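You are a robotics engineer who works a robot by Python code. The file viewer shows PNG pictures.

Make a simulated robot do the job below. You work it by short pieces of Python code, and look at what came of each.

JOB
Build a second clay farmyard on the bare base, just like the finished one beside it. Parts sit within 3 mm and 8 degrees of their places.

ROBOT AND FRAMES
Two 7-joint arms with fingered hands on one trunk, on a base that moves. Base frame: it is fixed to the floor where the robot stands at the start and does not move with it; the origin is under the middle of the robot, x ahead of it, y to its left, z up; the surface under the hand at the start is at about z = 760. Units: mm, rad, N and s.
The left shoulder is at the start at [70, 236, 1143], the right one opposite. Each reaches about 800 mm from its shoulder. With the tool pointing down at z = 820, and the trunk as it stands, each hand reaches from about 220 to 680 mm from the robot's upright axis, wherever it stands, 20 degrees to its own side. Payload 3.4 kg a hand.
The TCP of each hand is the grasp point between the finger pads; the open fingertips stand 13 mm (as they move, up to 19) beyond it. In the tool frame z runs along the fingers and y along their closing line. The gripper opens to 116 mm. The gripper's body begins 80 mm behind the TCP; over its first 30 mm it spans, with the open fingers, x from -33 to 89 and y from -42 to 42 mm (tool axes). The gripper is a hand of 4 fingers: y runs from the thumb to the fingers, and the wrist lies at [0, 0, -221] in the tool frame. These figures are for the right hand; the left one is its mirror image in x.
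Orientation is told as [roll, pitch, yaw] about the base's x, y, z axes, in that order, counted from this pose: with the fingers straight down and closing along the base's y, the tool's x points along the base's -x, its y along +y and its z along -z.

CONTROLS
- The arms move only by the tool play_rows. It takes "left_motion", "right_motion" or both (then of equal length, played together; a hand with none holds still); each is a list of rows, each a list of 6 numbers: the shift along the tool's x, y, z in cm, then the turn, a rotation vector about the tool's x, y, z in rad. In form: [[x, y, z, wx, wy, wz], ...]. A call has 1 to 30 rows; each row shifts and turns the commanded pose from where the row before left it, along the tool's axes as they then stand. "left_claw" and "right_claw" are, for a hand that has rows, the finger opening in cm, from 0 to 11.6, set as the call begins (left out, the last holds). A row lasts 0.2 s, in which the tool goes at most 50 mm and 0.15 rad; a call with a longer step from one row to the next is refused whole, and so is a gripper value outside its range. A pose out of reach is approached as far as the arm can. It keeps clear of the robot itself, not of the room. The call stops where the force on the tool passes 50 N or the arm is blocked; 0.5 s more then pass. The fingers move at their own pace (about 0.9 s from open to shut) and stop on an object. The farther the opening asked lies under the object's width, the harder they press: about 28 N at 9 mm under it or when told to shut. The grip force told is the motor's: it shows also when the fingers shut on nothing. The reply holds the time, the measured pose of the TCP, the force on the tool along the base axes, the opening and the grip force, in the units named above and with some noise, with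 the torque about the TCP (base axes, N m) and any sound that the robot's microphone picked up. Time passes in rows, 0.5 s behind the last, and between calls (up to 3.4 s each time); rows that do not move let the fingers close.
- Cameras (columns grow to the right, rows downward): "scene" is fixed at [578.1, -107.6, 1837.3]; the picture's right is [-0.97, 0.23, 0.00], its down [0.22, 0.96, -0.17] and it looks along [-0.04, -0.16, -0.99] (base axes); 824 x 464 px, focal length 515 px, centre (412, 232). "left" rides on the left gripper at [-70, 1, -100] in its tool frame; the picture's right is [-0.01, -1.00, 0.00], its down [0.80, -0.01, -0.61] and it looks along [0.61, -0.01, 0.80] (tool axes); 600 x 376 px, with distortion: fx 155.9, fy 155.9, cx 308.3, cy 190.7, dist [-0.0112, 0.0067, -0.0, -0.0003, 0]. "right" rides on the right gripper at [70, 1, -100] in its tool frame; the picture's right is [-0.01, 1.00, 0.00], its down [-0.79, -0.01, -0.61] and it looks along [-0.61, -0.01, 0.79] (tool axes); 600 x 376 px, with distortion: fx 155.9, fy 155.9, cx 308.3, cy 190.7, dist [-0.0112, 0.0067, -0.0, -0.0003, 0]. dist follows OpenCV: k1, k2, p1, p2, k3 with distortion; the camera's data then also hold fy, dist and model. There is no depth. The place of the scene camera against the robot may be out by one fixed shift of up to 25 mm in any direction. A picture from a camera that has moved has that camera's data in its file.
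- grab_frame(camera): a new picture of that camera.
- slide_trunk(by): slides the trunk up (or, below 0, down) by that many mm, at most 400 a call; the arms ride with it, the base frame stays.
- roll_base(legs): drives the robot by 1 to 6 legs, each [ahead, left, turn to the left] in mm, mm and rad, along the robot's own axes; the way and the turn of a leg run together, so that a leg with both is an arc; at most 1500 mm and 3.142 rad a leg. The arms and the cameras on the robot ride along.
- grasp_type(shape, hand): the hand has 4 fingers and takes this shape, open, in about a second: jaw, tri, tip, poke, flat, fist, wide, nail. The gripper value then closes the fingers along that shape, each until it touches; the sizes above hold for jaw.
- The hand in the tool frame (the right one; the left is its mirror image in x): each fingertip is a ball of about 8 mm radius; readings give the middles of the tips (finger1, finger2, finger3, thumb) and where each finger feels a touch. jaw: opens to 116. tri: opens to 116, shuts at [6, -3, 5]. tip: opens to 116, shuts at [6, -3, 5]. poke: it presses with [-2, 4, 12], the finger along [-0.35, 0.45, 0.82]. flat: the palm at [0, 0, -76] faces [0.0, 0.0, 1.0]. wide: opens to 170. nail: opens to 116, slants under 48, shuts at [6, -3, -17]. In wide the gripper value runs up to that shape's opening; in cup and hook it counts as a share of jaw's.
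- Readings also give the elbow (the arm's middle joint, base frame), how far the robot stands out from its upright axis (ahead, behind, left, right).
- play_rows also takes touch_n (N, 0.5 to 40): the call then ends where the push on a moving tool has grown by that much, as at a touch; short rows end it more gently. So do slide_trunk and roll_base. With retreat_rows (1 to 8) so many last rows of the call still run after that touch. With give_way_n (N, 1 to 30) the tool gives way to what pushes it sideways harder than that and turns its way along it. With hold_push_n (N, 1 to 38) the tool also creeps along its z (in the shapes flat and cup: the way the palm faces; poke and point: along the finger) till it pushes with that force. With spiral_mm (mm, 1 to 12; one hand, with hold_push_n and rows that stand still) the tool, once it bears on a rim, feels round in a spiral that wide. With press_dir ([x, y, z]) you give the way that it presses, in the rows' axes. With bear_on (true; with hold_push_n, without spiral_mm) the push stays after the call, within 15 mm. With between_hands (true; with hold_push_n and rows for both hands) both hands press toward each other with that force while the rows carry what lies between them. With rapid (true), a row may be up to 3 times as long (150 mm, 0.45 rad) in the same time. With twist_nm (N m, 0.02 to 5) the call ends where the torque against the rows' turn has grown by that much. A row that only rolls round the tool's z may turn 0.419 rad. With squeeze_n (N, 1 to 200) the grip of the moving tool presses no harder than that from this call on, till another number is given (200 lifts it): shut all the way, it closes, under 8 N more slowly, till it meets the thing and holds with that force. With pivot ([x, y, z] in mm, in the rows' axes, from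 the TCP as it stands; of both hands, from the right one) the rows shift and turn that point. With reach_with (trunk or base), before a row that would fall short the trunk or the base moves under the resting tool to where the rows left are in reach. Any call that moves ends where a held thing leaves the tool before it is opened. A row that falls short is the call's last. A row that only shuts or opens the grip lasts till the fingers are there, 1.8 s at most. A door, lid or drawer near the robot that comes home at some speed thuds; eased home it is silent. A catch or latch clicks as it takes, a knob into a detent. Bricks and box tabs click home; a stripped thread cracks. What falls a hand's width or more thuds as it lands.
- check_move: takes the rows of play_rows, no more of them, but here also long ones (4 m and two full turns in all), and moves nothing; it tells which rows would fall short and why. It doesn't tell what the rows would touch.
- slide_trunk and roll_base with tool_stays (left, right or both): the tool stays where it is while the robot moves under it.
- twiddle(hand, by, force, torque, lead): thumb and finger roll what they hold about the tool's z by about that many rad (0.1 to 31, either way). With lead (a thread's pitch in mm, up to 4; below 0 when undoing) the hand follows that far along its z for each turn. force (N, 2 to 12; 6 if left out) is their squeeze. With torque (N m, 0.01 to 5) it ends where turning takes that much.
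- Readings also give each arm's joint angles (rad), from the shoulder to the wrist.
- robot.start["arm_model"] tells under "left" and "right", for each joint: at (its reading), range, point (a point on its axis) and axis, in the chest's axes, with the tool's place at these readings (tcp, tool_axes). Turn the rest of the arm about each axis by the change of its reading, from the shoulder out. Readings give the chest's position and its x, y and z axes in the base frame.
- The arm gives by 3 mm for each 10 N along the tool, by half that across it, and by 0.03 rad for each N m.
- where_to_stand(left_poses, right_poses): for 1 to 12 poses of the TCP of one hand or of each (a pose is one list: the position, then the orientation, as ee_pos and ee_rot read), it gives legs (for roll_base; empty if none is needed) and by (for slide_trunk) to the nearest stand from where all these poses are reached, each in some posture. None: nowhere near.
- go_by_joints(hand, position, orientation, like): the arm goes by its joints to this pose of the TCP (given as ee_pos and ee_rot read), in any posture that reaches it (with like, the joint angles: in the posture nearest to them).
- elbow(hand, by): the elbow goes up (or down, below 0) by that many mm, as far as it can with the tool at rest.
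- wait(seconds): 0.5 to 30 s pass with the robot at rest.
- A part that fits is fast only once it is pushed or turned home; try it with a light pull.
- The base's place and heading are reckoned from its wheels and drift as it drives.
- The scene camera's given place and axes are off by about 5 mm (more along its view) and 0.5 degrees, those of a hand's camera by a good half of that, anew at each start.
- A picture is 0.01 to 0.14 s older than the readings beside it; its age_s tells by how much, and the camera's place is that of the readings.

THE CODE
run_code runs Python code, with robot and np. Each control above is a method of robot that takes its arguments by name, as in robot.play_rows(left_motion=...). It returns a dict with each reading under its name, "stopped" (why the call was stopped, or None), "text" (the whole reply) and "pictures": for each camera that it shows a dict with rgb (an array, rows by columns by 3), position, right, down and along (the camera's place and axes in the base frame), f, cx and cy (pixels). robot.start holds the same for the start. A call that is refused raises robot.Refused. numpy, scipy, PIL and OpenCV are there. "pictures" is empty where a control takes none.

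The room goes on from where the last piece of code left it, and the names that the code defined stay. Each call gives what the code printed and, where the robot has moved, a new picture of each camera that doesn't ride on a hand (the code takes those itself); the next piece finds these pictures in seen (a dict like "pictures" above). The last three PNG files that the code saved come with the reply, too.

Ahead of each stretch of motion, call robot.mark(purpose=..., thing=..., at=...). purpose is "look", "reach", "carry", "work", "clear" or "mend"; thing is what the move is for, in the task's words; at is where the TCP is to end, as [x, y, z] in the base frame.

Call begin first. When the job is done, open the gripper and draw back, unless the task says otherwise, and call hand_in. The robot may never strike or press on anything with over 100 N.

Request:
begin()

```text
The code runs in /workdir/runs/start0.
time: 0.0
left_ee_pos: [550.4, 95.8, 1066.2]
left_ee_rot: [0.002, 0.002, 0.001]
left_ft_force: [-0.2, -0.1, 0.2]
left_torque: [-0.03, 0.03, 0.02]
left_finger_gap: 116.1
left_grip_force: 0.1
left_shape: jaw
left_fingertips: [[-19.8, 66.5, 4.6], [19.0, 66.0, 5.4], [19.2, -66.1, 5.4], [-19.3, -66.2, 5.4]]
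left_joint angles: [1.693, 0.298, -1.272, 1.129, -1.607, 1.923, -0.728]
left_elbow: [334.7, 289.2, 1183.4]
right_ee_pos: [331.3, -340.3, 1108.8]
right_ee_rot: [0.002, -0.001, 0.0]
right_ft_force: [-0.5, -0.1, -0.5]
right_torque: [-0.02, 0.03, 0.01]
right_finger_gap: 115.9
right_grip_force: 0.0
right_shape: jaw
right_fingertips: [[19.1, 65.2, 4.5], [-19.4, 65.4, 5.3], [-18.0, -66.1, 4.1], [18.7, -66.8, 4.8]]
right_joint angles: [0.269, 2.046, 0.176, 2.108, -0.935, 1.698, 2.129]
right_elbow: [65.2, -477.5, 1278.3]
trunk travel left (down, up): [-650.0, 290.0]
robot x, y, heading: [-1.2, 0.7, -0.003]
stands out: [646.0, 263.0, 363.0, 555.0]
chest position: [2.9, -1.2, 1143.6]
chest axes: [[1.0, 0.0, -0.0025], [0.0, 1.0, 0.001], [0.0025, -0.001, 1.0]]
at 0 s; pictures: scene
```

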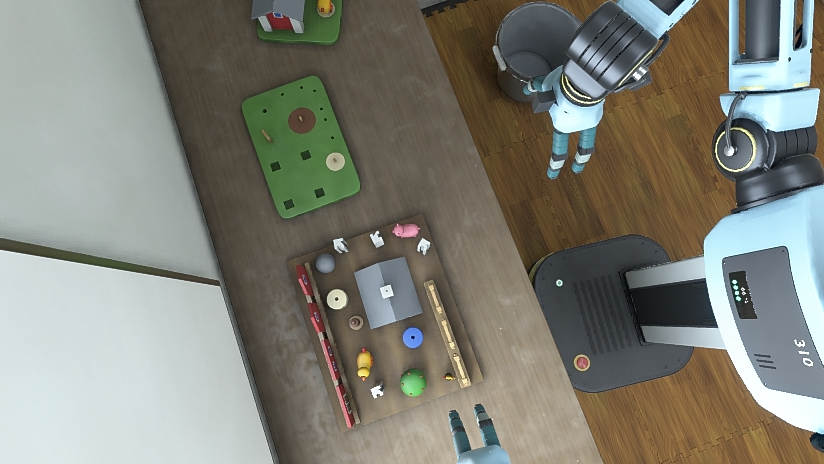

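```python
from PIL import Image
import cv2, json
print(robot.start.keys())
for k,v in robot.start.items():
    if k not in('pictures','text'): print(k, v)
P={}
for c in ['scene','left','right']:
    r=robot.grab_frame(camera=c)
    P[c]=r['pictures'][c]
    print({k:v for k,v in P[c].items() if k!='rgb'})
def save(name,rgb,box=None,s=1):
    im=Image.fromarray(rgb)
    if box: im=im.crop(box)
    im=im.resize((int(im.width*s),int(im.height*s)),Image.BICUBIC)
    im.save(name)
save('a.png',P['scene']['rgb'],(220,0,520,464),3)
save('l.png',P['left']['rgb'],None,2)
save('r.png',P['right']['rgb'],None,2)
```

```text
dict_keys(['stopped', 'text', 'time', 'left_ee_pos', 'left_ee_rot', 'left_ft_force', 'left_torque', 'left_finger_gap', 'left_grip_force', 'left_shape', 'left_fingertips', 'left_joint angles', 'left_elbow', 'right_ee_pos', 'right_ee_rot', 'right_ft_force', 'right_torque', 'right_finger_gap', 'right_grip_force', 'right_shape', 'right_fingertips', 'right_joint angles', 'right_elbow', 'trunk travel left (down, up)', 'robot x, y, heading', 'stands out', 'chest position', 'chest axes', 'pictures', 'arm_model'])
stopped None
time 0.0
left_ee_pos [550.4, 95.8, 1066.2]
left_ee_rot [0.002, 0.002, 0.001]
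left_ft_force [-0.2, -0.1, 0.2]
left_torque [-0.03, 0.03, 0.02]
left_finger_gap 116.1
left_grip_force 0.1
left_shape jaw
left_fingertips [[-19.8, 66.5, 4.6], [19.0, 66.0, 5.4], [19.2, -66.1, 5.4], [-19.3, -66.2, 5.4]]
left_joint angles [1.693, 0.298, -1.272, 1.129, -1.607, 1.923, -0.728]
left_elbow [334.7, 289.2, 1183.4]
right_ee_pos [331.3, -340.3, 1108.8]
right_ee_rot [0.002, -0.001, 0.0]
right_ft_force [-0.5, -0.1, -0.5]
right_torque [-0.02, 0.03, 0.01]
right_finger_gap 115.9
right_grip_force 0.0
right_shape jaw
right_fingertips [[19.1, 65.2, 4.5], [-19.4, 65.4, 5.3], [-18.0, -66.1, 4.1], [18.7, -66.8, 4.8]]
right_joint angles [0.269, 2.046, 0.176, 2.108, -0.935, 1.698, 2.129]
right_elbow [65.2, -477.5, 1278.3]
trunk travel left (down, up) [-650.0, 290.0]
robot x, y, heading [-1.2, 0.7, -0.003]
stands out [646.0, 263.0, 363.0, 555.0]
chest position [2.9, -1.2, 1143.6]
chest axes [[1.0, 0.0, -0.0025], [0.0, 1.0, 0.001], [0.0025, -0.001, 1.0]]
arm_model {'left': {'at': [1.69384, 0.29775, -1.27182, 1.12958, -1.60762, 1.92265, -0.72815], 'range': [[-1.15192, 2.96706], [-0.40143, 2.56563], [-2.56563, 2.56563], [0.03491, 2.51327], [-2.86234, 2.86234], [-2.00713, 2.00713], [-3.00197, 3.00197]], 'point': [[67.2, 170.3, 0.1], [67.2, 237.2, 0.0], [145.0, 261.3, 9.8], [333.5, 291.3, 42.1], [415.7, 242.1, 74.9], [544.3, 97.5, 146.7], [544.5, 97.5, 91.7]], 'axis': [[0.0, -1.0, 0.001], [-0.1251, 0.001, 0.9921], [-0.9485, -0.2934, -0.1193], [0.2053, -0.2825, -0.937], [-0.6233, 0.7005, -0.3477], [0.7465, 0.6654, 0.0023], [-0.0039, 0.001, 1.0]], 'slides': [False, False, False, False, False, False, False], 'tcp': [545.2, 97.3, -74.8], 'tool_axes': [[-1.0, 0.0002, -0.0039], [0.0002, 1.0, -0.001], [0.0039, -0.001, -1.0]]}, 'right': {'at': [0.26913, 2.04483, 0.17698, 2.10818, -0.9355, 1.69838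, 2.12895], 'range': [[-1.15192, 2.96706], [-0.40143, 2.56563], [-2.56563, 2.56563], [0.03491, 2.51327], [-2.86234, 2.86234], [-2.00713, 2.00713], [-3.00197, 3.00197]], 'point': [[67.2, -168.0, 0.4], [67.2, -234.9, 0.5], [57.1, -307.9, 36.6], [59.7, -475.8, 132.9], [151.7, -445.6, 162.6], [325.3, -337.3, 189.6], [325.5, -337.4, 134.6]], 'axis': [[0.0, -1.0, 0.001], [-0.9633, -0.0003, -0.2683], [-0.1225, -0.8893, 0.4406], [-0.4047, 0.4501, 0.796], [0.8412, 0.5246, 0.131], [-0.5288, 0.8487, -0.0032], [0.005, -0.0007, -1.0]], 'slides': [False, False, False, False, False, False, False], 'tcp': [326.4, -337.5, -31.8], 'tool_axes': [[-1.0, 0.001, -0.005], [0.001, 1.0, -0.0007], [0.005, -0.0007, -1.0]]}}
{'position': array([ 578.1, -107.6, 1837.3]), 'right': array([-0.974 ,  0.2266,  0.    ]), 'down': array([ 0.2234,  0.9602, -0.1675]), 'along': array([-0.0379, -0.1631, -0.9859]), 'f': 514.9, 'cx': 412.0, 'cy': 232.0, 'age_s': 0.096}
{'position': array([ 619.7,   96.6, 1164.2]), 'right': array([ 0.0078, -1.    , -0.0025]), 'down': array([-0.7944, -0.0077,  0.6074]), 'along': array([-0.6074, -0.0027, -0.7944]), 'f': 155.9, 'cx': 308.3, 'cy': 190.7, 'fy': 155.9, 'dist': array([-0.0112,  0.0067, -0.    , -0.0003,  0.    ]), 'model': 'radial', 'age_s': 0.049}
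{'position': array([ 260.8, -339.8, 1207.5]), 'right': array([0.0101, 0.9999, 0.0013]), 'down': array([ 0.7942, -0.0088,  0.6076]), 'along': array([ 0.6076, -0.005 , -0.7942]), 'f': 155.9, 'cx': 308.3, 'cy': 190.7, 'fy': 155.9, 'dist': array([-0.0112,  0.0067, -0.    , -0.0003,  0.    ]), 'model': 'radial', 'age_s': 0.05}
at 0 s; pictures: a.png, l.png, r.png
```

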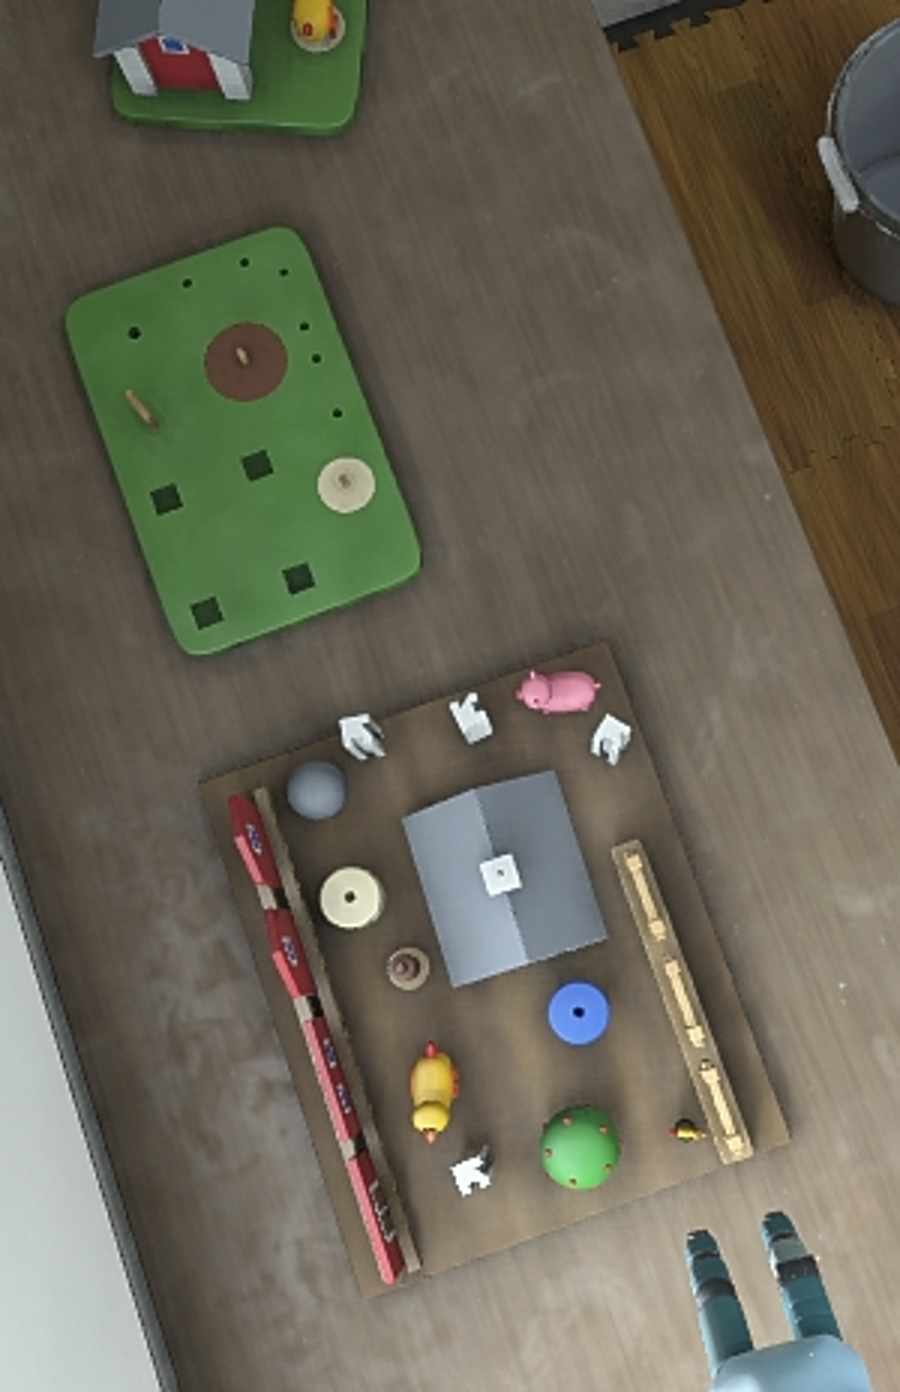

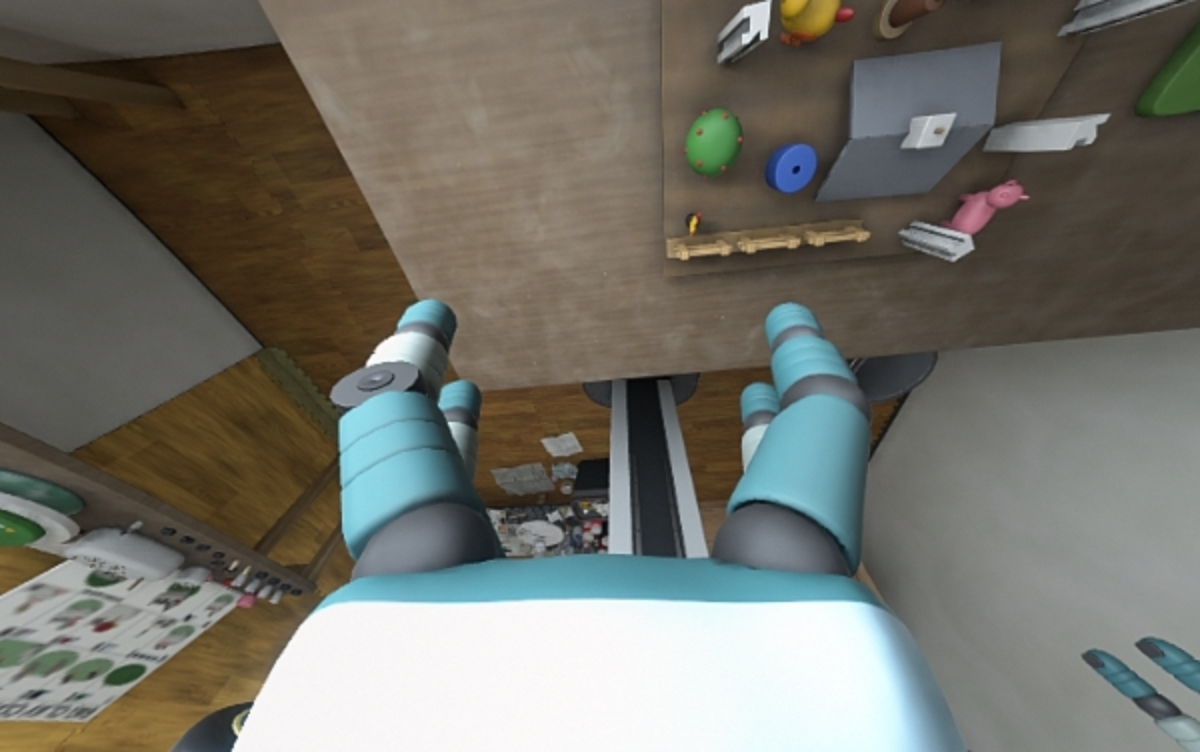

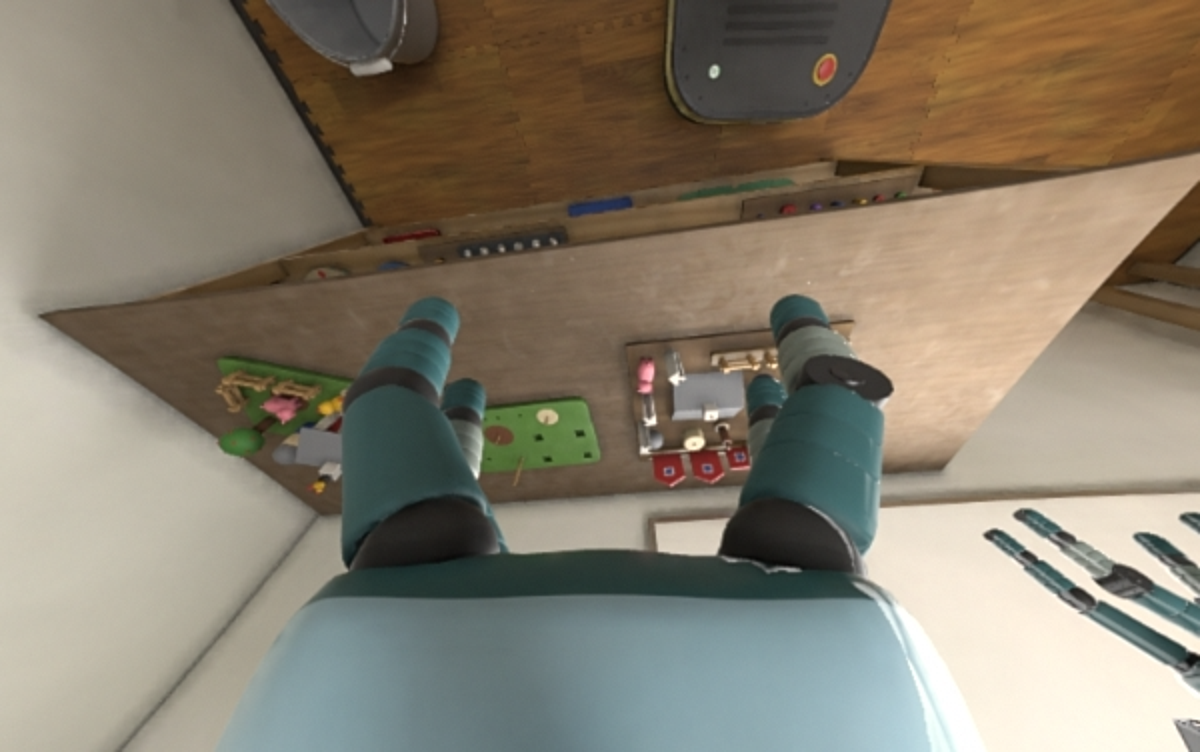

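```python
from scipy.spatial.transform import Rotation as Rot
np.set_printoptions(precision=2,suppress=True,linewidth=150)
def camR(c):
    M=np.array([c['right'],c['down'],c['along']],float)
    U,S,Vt=np.linalg.svd(M); return U@Vt
def Kd(c):
    K=np.array([[c['f'],0,c['cx']],[0,c.get('fy',c['f']),c['cy']],[0,0,1.]])
    d=np.array(c.get('dist',np.zeros(5)),float)
    return K,d
def ray(c,u,v):
    K,d=Kd(c)
    p=cv2.undistortPointsIter(np.array([[[u,v]]],float),K,d,None,None,(cv2.TERM_CRITERIA_COUNT|cv2.TERM_CRITERIA_EPS,50,1e-9))[0,0]
    r=camR(c).T@np.array([p[0],p[1],1.]); return r/np.linalg.norm(r)
def bp(c,u,v,z):
    r=ray(c,u,v); o=np.array(c['position'],float); return o+r*(z-o[2])/r[2]
def proj(c,X):
    X=np.atleast_2d(np.array(X,float)); K,d=Kd(c)
    Y=(X-np.array(c['position']))@camR(c).T
    x=Y[:,0]/Y[:,2]; y=Y[:,1]/Y[:,2]; r2=x*x+y*y
    k=1+d[0]*r2+d[1]*r2**2+d[4]*r2**3
    xd=x*k+2*d[2]*x*y+d[3]*(r2+2*x*x); yd=y*k+d[2]*(r2+2*y*y)+2*d[3]*x*y
    return np.stack([K[0,0]*xd+K[0,2],K[1,1]*yd+K[1,2]],1)
def tri(obs):
    A=np.zeros((3,3));b=np.zeros(3)
    for c,u,v in obs:
        r=ray(c,u,v);M=np.eye(3)-np.outer(r,r);A+=M;b+=M@np.array(c['position'])
    X=np.linalg.solve(A,b)
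    return X,[proj(c,X)[0]-[u,v] for c,u,v in obs]
def avg(cam,n=8):
    ps=[robot.grab_frame(camera=cam)['pictures'][cam] for i in range(n)]
    c=dict(ps[-1]); c['rgb']=np.clip(np.mean([p['rgb'].astype(float) for p in ps],0)+.5,0,255).astype(np.uint8)
    for k in ['position','right','down','along']: c[k]=np.mean([p[k] for p in ps],0)
    return c
S0=avg('scene',12); L0=avg('left',8); R0=avg('right',8)
from PIL import ImageDraw
def zoom(name,c,box,s,grid=10,gamma=1.0):
    rgb=c['rgb']
    if gamma!=1: rgb=(255*(rgb/255.)**gamma).astype(np.uint8)
    im=Image.fromarray(rgb).crop(box); im=im.resize((int(im.width*s),int(im.height*s)),Image.LANCZOS)
    d=ImageDraw.Draw(im)
    if grid:
        for u in range((box[0]//grid+1)*grid,box[2],grid):
            x=(u-box[0]+.5)*s; d.line([x,0,x,6],fill='yellow'); d.text((x-8,8),str(u),fill='yellow')
        for v in range((box[1]//grid+1)*grid,box[3],grid):
            y=(v-box[1]+.5)*s; d.line([0,y,6,y],fill='yellow'); d.text((8,y-5),str(v),fill='yellow')
    if name: im.save(name)
    return im
zoom('a.png',S0,(280,205,490,440),5.5)
zoom('b.png',S0,(230,0,370,225),6)
zoom('c.png',R0,(100,150,400,270),5)
for n,(u,v) in dict(tray1=(287,260),tray2=(423,214),tray3=(483,380),tray4=(343,433),b1=(241,100),b2=(316,74),b3=(361,190),b4=(282,220),f1=(257,42),f2=(337,44),te1=(420,10),te2=(600,460),tb1=(140,0),tb2=(272,460)).items():
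    print(n,bp(S0,u,v,760))
```

```text
tray1 [ 806.2  -287.24  760.  ]
tray2 [ 504.95 -318.49  760.  ]
tray3 [465.56  42.56 760.  ]
tray4 [762.36  78.25 760.  ]
b1 [ 838.89 -661.19  760.  ]
b2 [ 664.69 -684.04  760.  ]
b3 [ 622.78 -400.02  760.  ]
b4 [ 800.56 -373.87  760.  ]
f1 [ 779.59 -790.38  760.  ]
f2 [ 604.17 -744.53  760.  ]
te1 [ 401.97 -783.93  760.  ]
te2 [278.68 242.82 760.  ]
tb1 [1022.95 -954.24  760.  ]
tb2 [909.23  96.13 760.  ]
at 0 s; pictures: a.png, b.png, c.png
```

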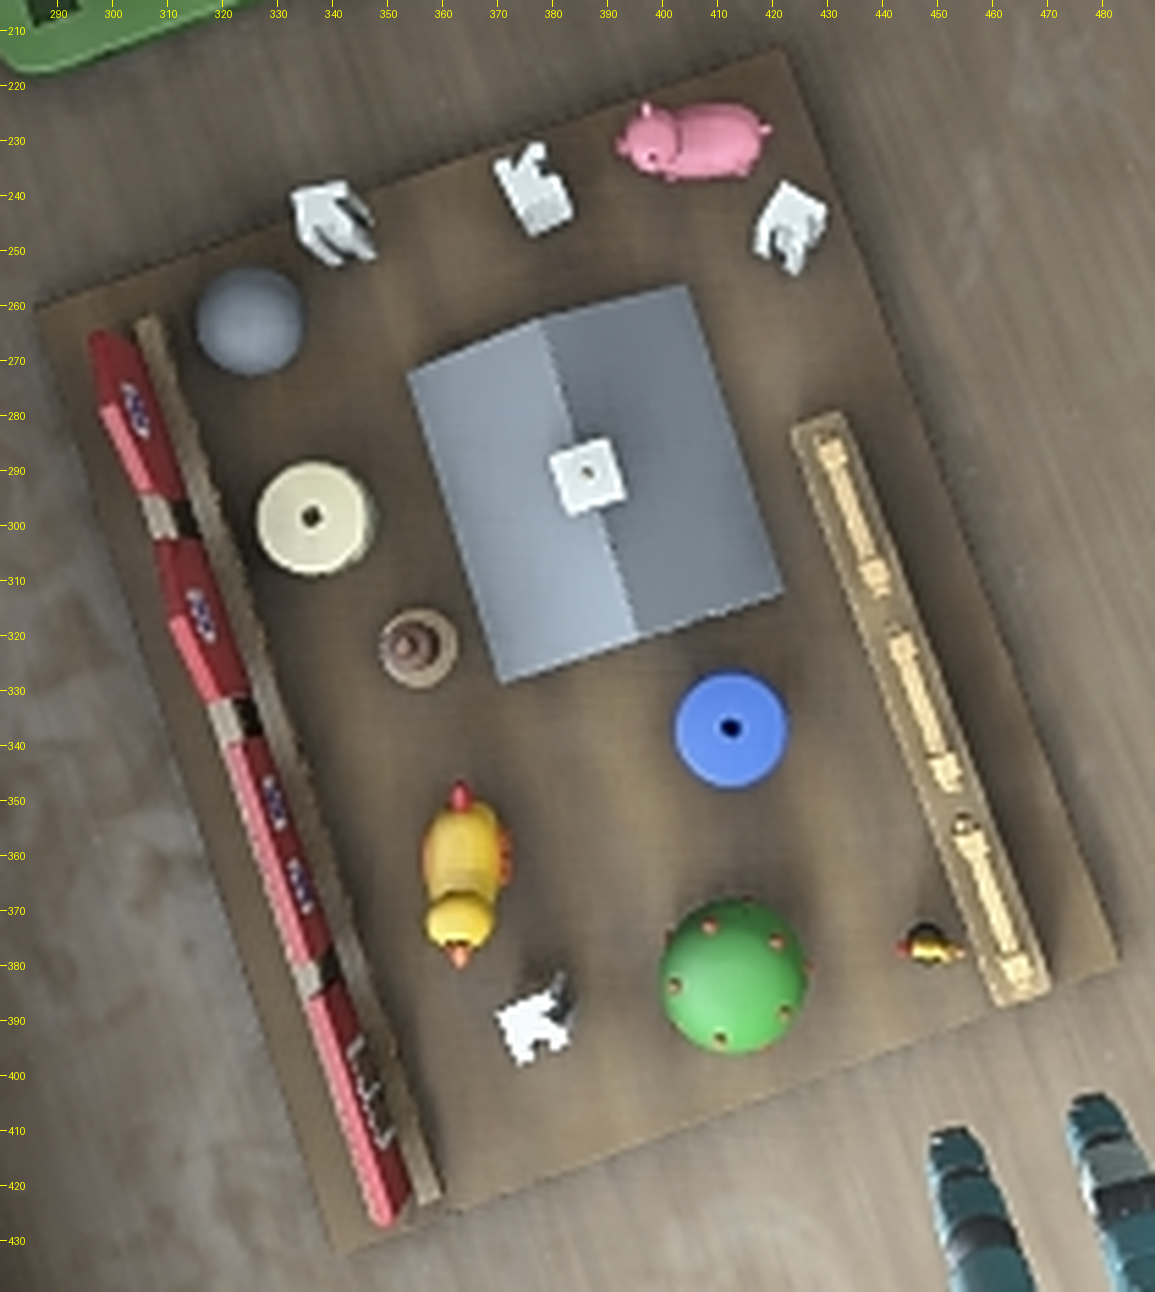

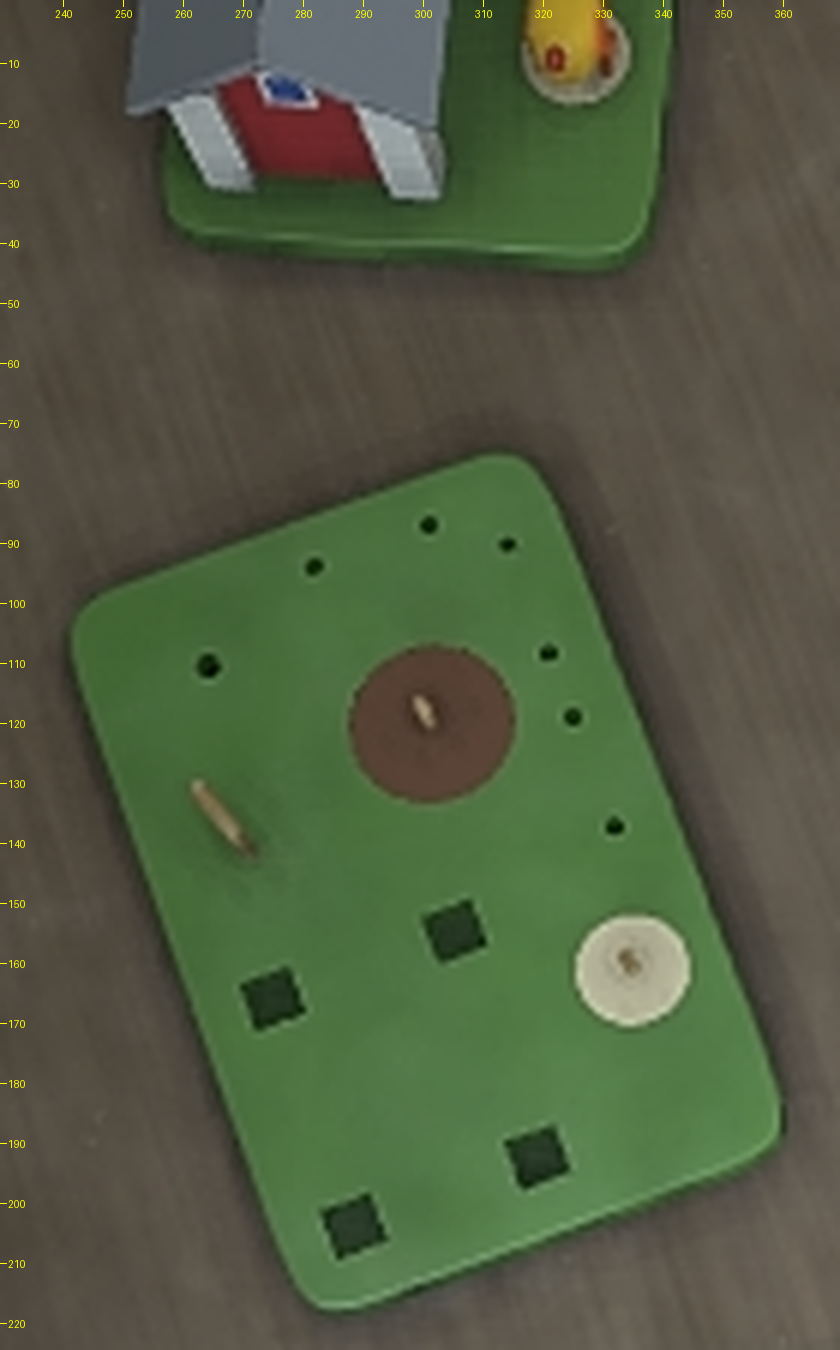

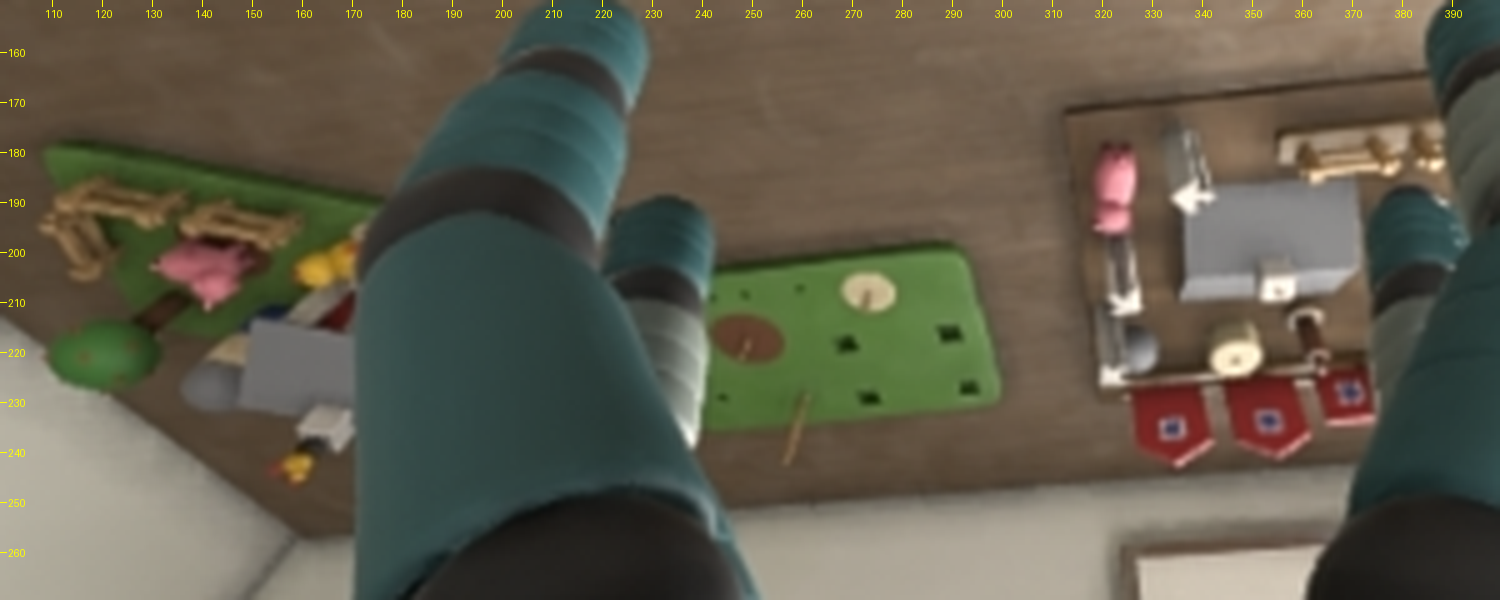

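```python
import time
zoom('a.png',S0,(400,0,824,464),3,grid=20,gamma=.8)
zoom('b.png',R0,(0,0,600,200),2.8,grid=20,gamma=.8)
zoom('c.png',L0,(310,0,600,150),5.5,grid=10,gamma=.8)
```

```text
at 0 s; pictures: a.png, b.png, c.png
```

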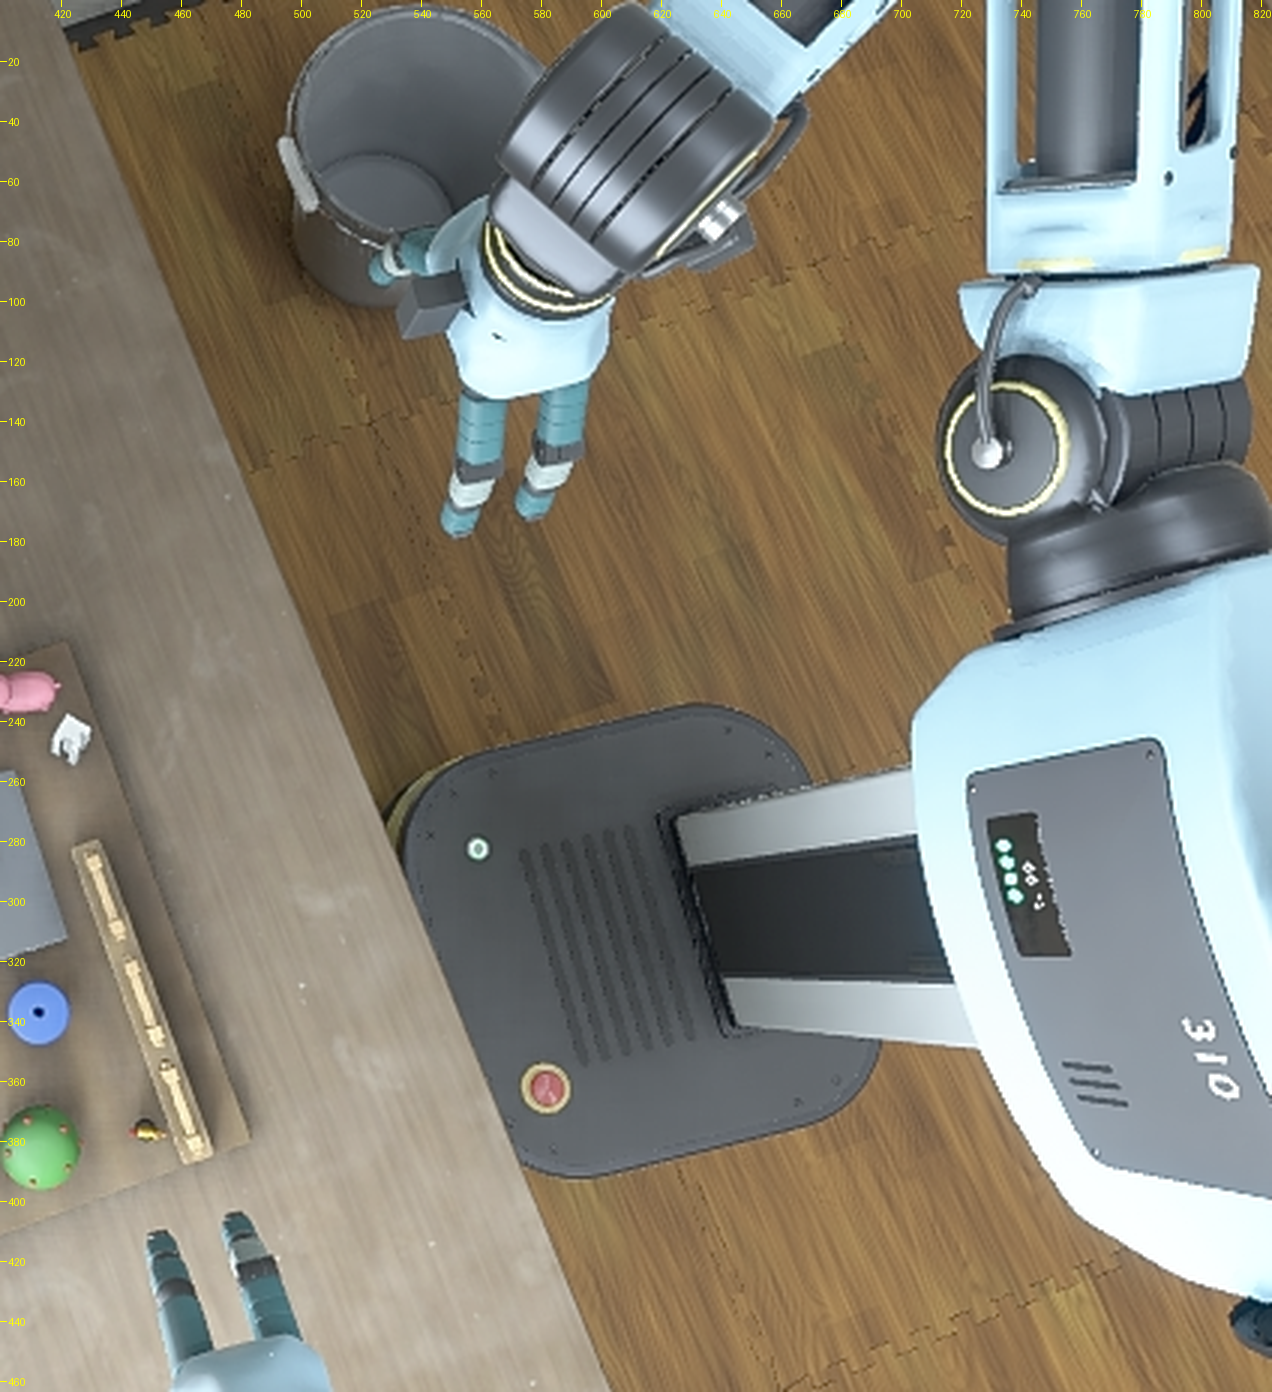

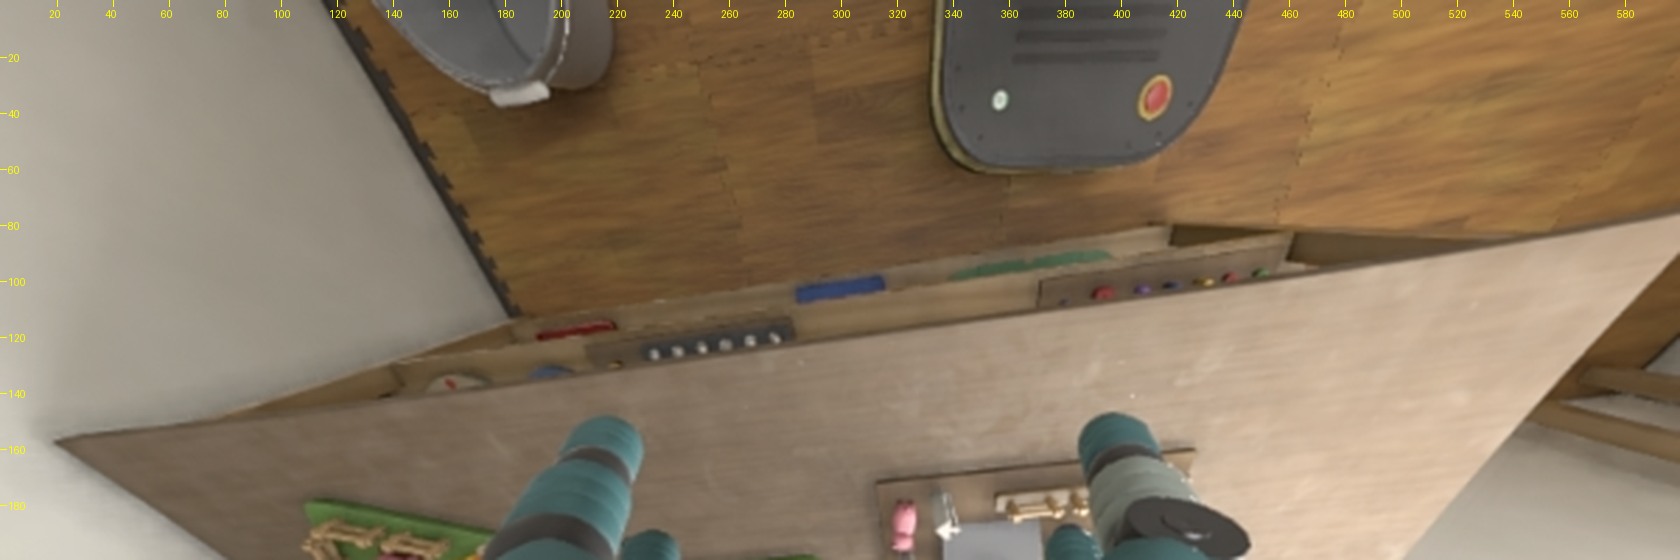

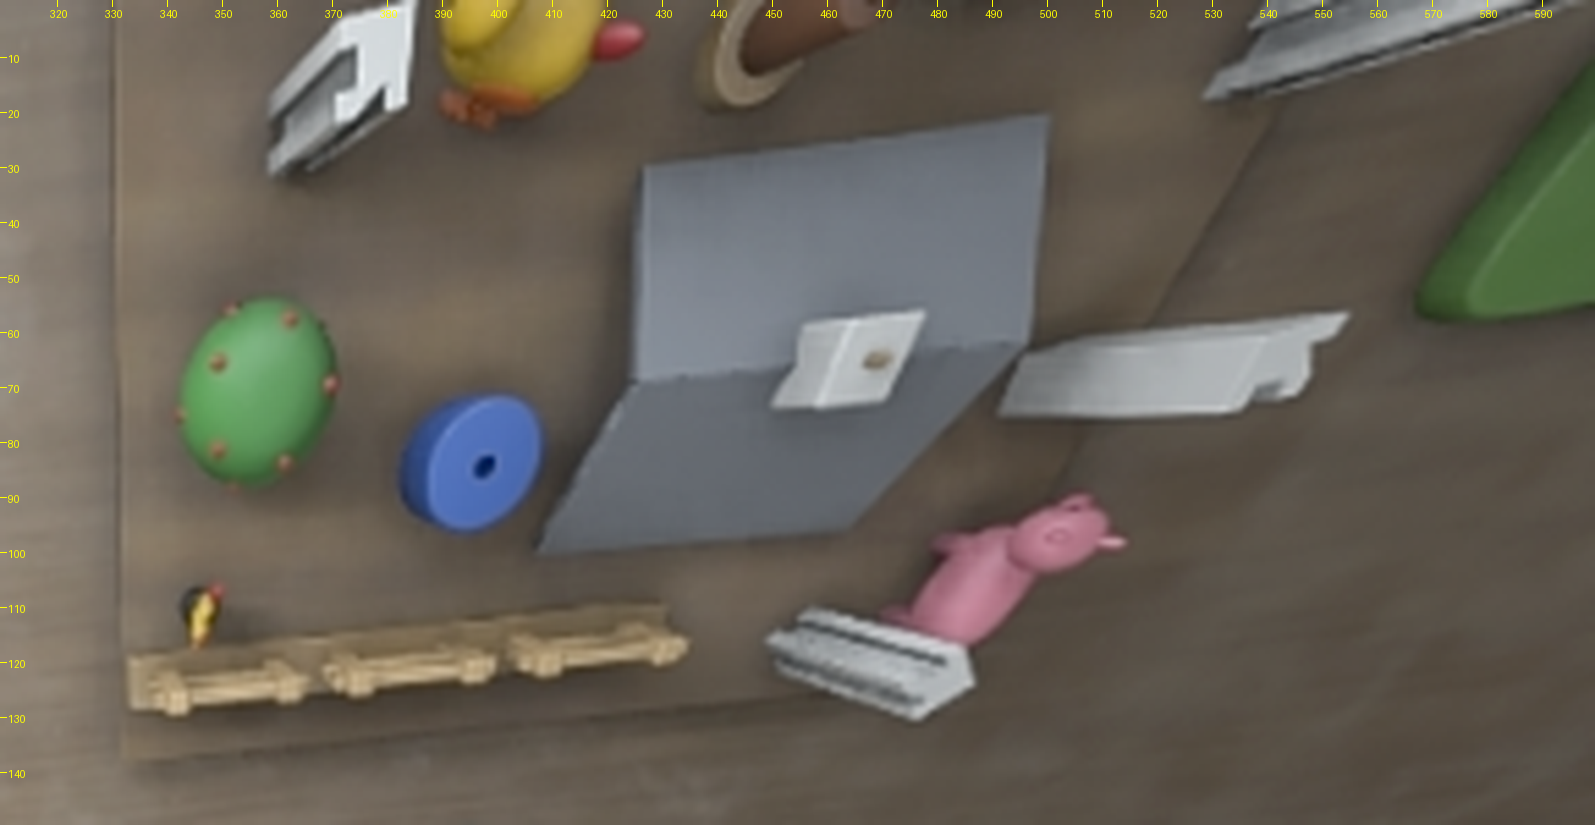

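```python
def T(n,obs):
    X,e=tri(obs); print(n,X,np.round(e,1).tolist()); return X
T('redbtn',[(S0,581,362),(R0,412,34)])
T('grnbtn',[(S0,558.5,282),(R0,356.5,35)])
T('binhandle',[(S0,498,57),(R0,185,33)])
print('bin rim',[bp(S0,u,v,300) for u,v in [(495,45),(540,2),(540,85),(585,40)]])
print('bin floor',[bp(S0,u,v,0) for u,v in [(497,80),(530,102)]])
print('base front',[bp(R0,u,v,280) for u,v in [(360,61),(400,58),(333,30),(443,5)]])
print('wall floor',[bp(R0,u,v,0) for u,v in [(122,0),(185,112)]], bp(S0,422,16,0))
print('table',[bp(R0,u,v,760) for u,v in [(20,157),(160,257),(598,76),(471,234)]])
for z in (100,200,300,400): print('shelf',z,[bp(R0,u,v,z) for u,v in [(185,113),(417,80),(140,129),(461,82)]])
T('tray2',[(S0,422.5,213.5),(R0,312.5,172),(L0,461,127)])
T('tray3',[(S0,483,380),(R0,426,160),(L0,332,138)])
T('cup peg',[(S0,386.3,290.3),(R0,355,206.5),(L0,469,65)])
T('blue hole',[(S0,412.2,337),(L0,397.5,84.3)])
T('cream hole',[(S0,336,298.5),(R0,346.5,221)])
T('roof c1',[(S0,421.7,312),(R0,371,186),(L0,407.5,100)])
T('roof c2',[(S0,404,256.3),(R0,336.5,188),(L0,464,95.5)])
T('roof c3',[(S0,353.5,272),(L0,500,20.5)])
T('roof c4',[(S0,370.5,329),(L0,426.5,29.5)])
T('ridge1',[(S0,377.5,262.3),(R0,335.5,209.5),(L0,497,61.5)])
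T('ridge2',[(S0,395,320.3),(L0,425,69)])
T('crown',[(S0,412.7,382),(L0,356.5,70.5)])
T('dowel top',[(S0,262,130.5),(R0,256.7,242)])
T('dowel bot',[(S0,271,141.5),(R0,260.5,228)])
T('sock1',[(S0,305,154.7),(R0,269,218.3)])
T('sock2',[(S0,319,192.3),(R0,289.3,216)])
T('sock3',[(S0,275,165.8),(R0,273.3,229)])
T('sock4',[(S0,288.3,203.7),(R0,293.3,227)])
T('post2 top',[(S0,375,236),(R0,324.5,210),(L0,544,64)])
T('post3 top',[(S0,423.5,243),(R0,338,189),(L0,481,123)])
T('post4 top',[(S0,376,391),(L0,378,8)])
T('gable1',[(S0,299,278.5),(R0,335,242.5)])
T('gable2',[(S0,311.5,317),(R0,355,241)])
```

```text
redbtn [123.64 124.48 248.73] [[-4.0, -0.9], [2.5, -3.5]]
grnbtn [ 127.09 -122.01  265.05] [[-3.4, -1.2], [1.9, -2.9]]
binhandle [ 131.49 -836.01  327.9 ] [[-0.4, 1.7], [-1.7, -0.8]]
bin rim [array([ 119.32, -897.52,  300.  ]), array([  -62.83, -1011.54,   300.  ]), array([  14.63, -731.86,  300.  ]), array([-168.51, -848.5 ,  300.  ])]
bin floor [array([  58.83, -910.41,    0.  ]), array([ -40.19, -796.16,   -0.  ])]
base front [array([ 223.04, -100.56,  280.  ]), array([214.46,  79.58, 280.  ]), array([ 121.98, -233.23,  280.  ]), array([ 62.15, 190.47, 280.  ])]
wall floor [array([  -20.52, -1261.85,     0.  ]), array([  476.41, -1209.32,     0.  ])] [  275.98 -1234.39     0.  ]
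table [array([  466.12, -1206.7 ,   760.  ]), array([ 1042.84, -1143.72,   760.  ]), array([285.58, 312.53, 760.  ]), array([863.69, 407.7 , 760.  ])]
shelf 100 [array([  464.41, -1140.21,   100.  ]), array([304.07, 294.06, 100.  ]), array([  561.66, -1496.99,   100.  ]), array([317.41, 554.79, 100.  ])]
shelf 200 [array([  446.03, -1067.94,   200.  ]), array([300.16, 236.83, 200.  ]), array([  534.5 , -1392.51,   200.  ]), array([312.3 , 474.02, 200.  ])]
shelf 300 [array([ 427.64, -995.67,  300.  ]), array([296.26, 179.6 , 300.  ]), array([  507.33, -1288.02,   300.  ]), array([307.19, 393.24, 300.  ])]
shelf 400 [array([ 409.26, -923.4 ,  400.  ]), array([292.35, 122.36, 400.  ]), array([  480.16, -1183.53,   400.  ]), array([302.07, 312.47, 400.  ])]
tray2 [ 513.75 -318.95  745.41] [[-3.6, 2.6], [2.6, -5.3], [9.4, -1.4]]
tray3 [478.08  35.9  760.25] [[-6.8, -1.8], [2.9, -2.1], [-0.5, 2.1]]
cup peg [ 624.04 -179.09  819.22] [[-5.2, -1.3], [1.6, -0.7], [-2.5, 5.0]]
blue hole [593.84 -75.13 798.67] [[-4.2, 0.5], [-2.0, 5.1]]
cream hole [ 719.9  -189.07  798.46] [[-2.1, -2.9], [1.8, -0.7]]
roof c1 [ 567.16 -122.07  774.37] [[-6.1, -0.8], [2.1, -1.7], [0.1, 3.0]]
roof c2 [ 575.63 -240.62  774.02] [[-5.3, -0.3], [1.4, -1.4], [-0.3, 3.5]]
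roof c3 [ 681.27 -228.48  773.64] [[-3.3, 1.2], [-3.4, 6.6]]
roof c4 [ 671.48 -107.07  780.66] [[-3.5, 1.4], [-1.7, 6.3]]
ridge1 [ 631.9  -238.26  813.11] [[-6.5, -1.2], [3.1, -3.1], [4.7, 2.3]]
ridge2 [ 618.43 -113.82  806.06] [[-3.6, 0.7], [-2.0, 5.0]]
crown [613.32   9.   801.75] [[-4.7, 0.9], [-1.2, 6.3]]
dowel top [ 788.18 -545.02  845.09] [[-0.1, -0.8], [0.4, -0.1]]
dowel bot [ 788.4  -546.63  776.06] [[-0.2, -0.8], [0.4, -0.1]]
sock1 [ 721.95 -498.42  782.22] [[-0.2, -0.7], [0.4, -0.1]]
sock2 [ 709.83 -414.08  780.93] [[-0.7, -2.0], [1.1, -0.3]]
sock3 [ 789.16 -490.37  780.9 ] [[-0.3, -1.2], [0.6, -0.2]]
sock4 [ 777.65 -403.94  779.98] [[-0.6, -1.6], [0.8, -0.3]]
post2 top [ 622.09 -285.25  835.38] [[-5.1, -0.4], [1.3, -1.0], [-2.8, 5.7]]
post3 top [ 533.85 -250.13  835.84] [[-6.0, -0.3], [1.4, -1.6], [-1.1, 4.1]]
post4 top [678.74   5.43 859.33] [[-3.6, 2.2], [-0.2, 8.5]]
gable1 [ 771.93 -237.39  858.71] [[-1.8, -3.1], [1.7, -0.6]]
gable2 [ 764.01 -162.01  857.93] [[-2.4, -3.4], [2.0, -0.7]]
at 0 s; pictures: none, as the robot has not moved
```

```python
from scipy.optimize import least_squares
AM=robot.start['arm_model']
def fk(q,hand='right',full=False):
    m=AM[hand]; R=np.eye(3); t=np.zeros(3); pts=[]
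    for i in range(7):
        a=np.array(m['axis'][i]); a=a/np.linalg.norm(a); p=np.array(m['point'][i])
        pts.append(R@p+t)
        Ri=Rot.from_rotvec(a*(q[i]-m['at'][i])).as_matrix()
        t=t+R@(p-Ri@p); R=R@Ri
    pos=R@np.array(m['tcp'])+t; Rt=R@np.array(m['tool_axes']).T
    return (pos,Rt,pts) if full else (pos,Rt)
R_0=np.diag([-1.,1,-1])
def Rtool(rpy): return Rot.from_euler('xyz',rpy).as_matrix()@R_0
def rpy_of(R): return Rot.from_matrix(R@R_0.T).as_euler('xyz')
def Rz(a): return Rot.from_euler('z',a).as_matrix()
def ik(pos,R,q0,hand='right',w=0.0):
    rg=np.array(AM[hand]['range'])
    def f(q):
        p,Rt=fk(q,hand); return np.r_[p-pos,200*Rot.from_matrix(Rt@R.T).as_rotvec(),0.05*(q-q0)]
    s=least_squares(f,np.clip(q0,rg[:,0]+.051,rg[:,1]-.051),bounds=(rg[:,0]+.05,rg[:,1]-.05),max_nfev=60)
    return s.x,np.linalg.norm(s.fun[:6])
q0=np.array(AM['right']['at'])
p,R,pts=fk(q0,full=True); print(np.array(pts), np.linalg.norm(pts[3]-pts[1]),np.linalg.norm(pts[5]-pts[3]))
for e in (0.035,0.2,0.4,0.6,0.8):
    q=q0.copy(); q[3]=e; pts=fk(q,full=True)[2]; print(e,np.linalg.norm(pts[5]-pts[1]))
# scene offset guess from the fingertips
for h,uv in (('right',[(552,173),(577,167),(527,89)]),('left',[(452.5,414),(478,408)])):
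    Rr=Rtool(robot.start[h+'_ee_rot']); tp=np.array(robot.start[h+'_fingertips'])@Rr.T+robot.start[h+'_ee_pos']
    print(h,proj(S0,tp),uv)
print(bp(L0,232,195,760),bp(L0,130,0,760),bp(L0,598,165,760))
for tg in ([745,30,850],[795,-620,850]):
    print(robot.where_to_stand(right_poses=[tg+[0,0,0.12]]))
print(robot.where_to_stand(right_poses=[[745,30,850,0,0,0.12],[795,-620,850,0,0,0.12],[530,-290,800,0,0,.12]]))
```

```text
[[  67.2 -168.     0.4]
 [  67.2 -234.9    0.5]
 [  57.1 -307.9   36.6]
 [  59.7 -475.8  132.9]
 [ 151.7 -445.6  162.6]
 [ 325.3 -337.3  189.6]
 [ 325.5 -337.4  134.6]] 274.98876340679817 304.8614439380618
0.035 577.9129997796065
0.2 579.850093809827
0.4 576.9248086907975
0.6 568.2507343482797
0.8 553.9152721635787
right [[561.77 165.94]
 [536.51 171.93]
 [514.45  89.83]
 [537.59  84.47]] [(552, 173), (577, 167), (527, 89)]
left [[461.25 508.62]
 [487.91 501.3 ]
 [465.05 405.77]
 [439.17 412.01]] [(452.5, 414), (478, 408)]
[290.07 350.34 760.  ] [709.35 396.4  760.  ] [ 409.11 -715.66  760.  ]
{'stopped': None, 'text': 'legs: [[75.0, -150.0, 0.0], [0.0, 0.0, 1.571]]\nby: 0.0', 'legs': [[75.0, -150.0, 0.0], [0.0, 0.0, 1.571]], 'by': 0.0, 'pictures': {}}
{'stopped': None, 'text': 'legs: [[75.0, -450.0, 0.0], [0.0, 0.0, 1.047]]\nby: 0.0', 'legs': [[75.0, -450.0, 0.0], [0.0, 0.0, 1.047]], 'by': 0.0, 'pictures': {}}
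{'stopped': None, 'text': 'legs: None\nby: None', 'legs': None, 'by': None, 'pictures': {}}
at 0 s; pictures: scene
```

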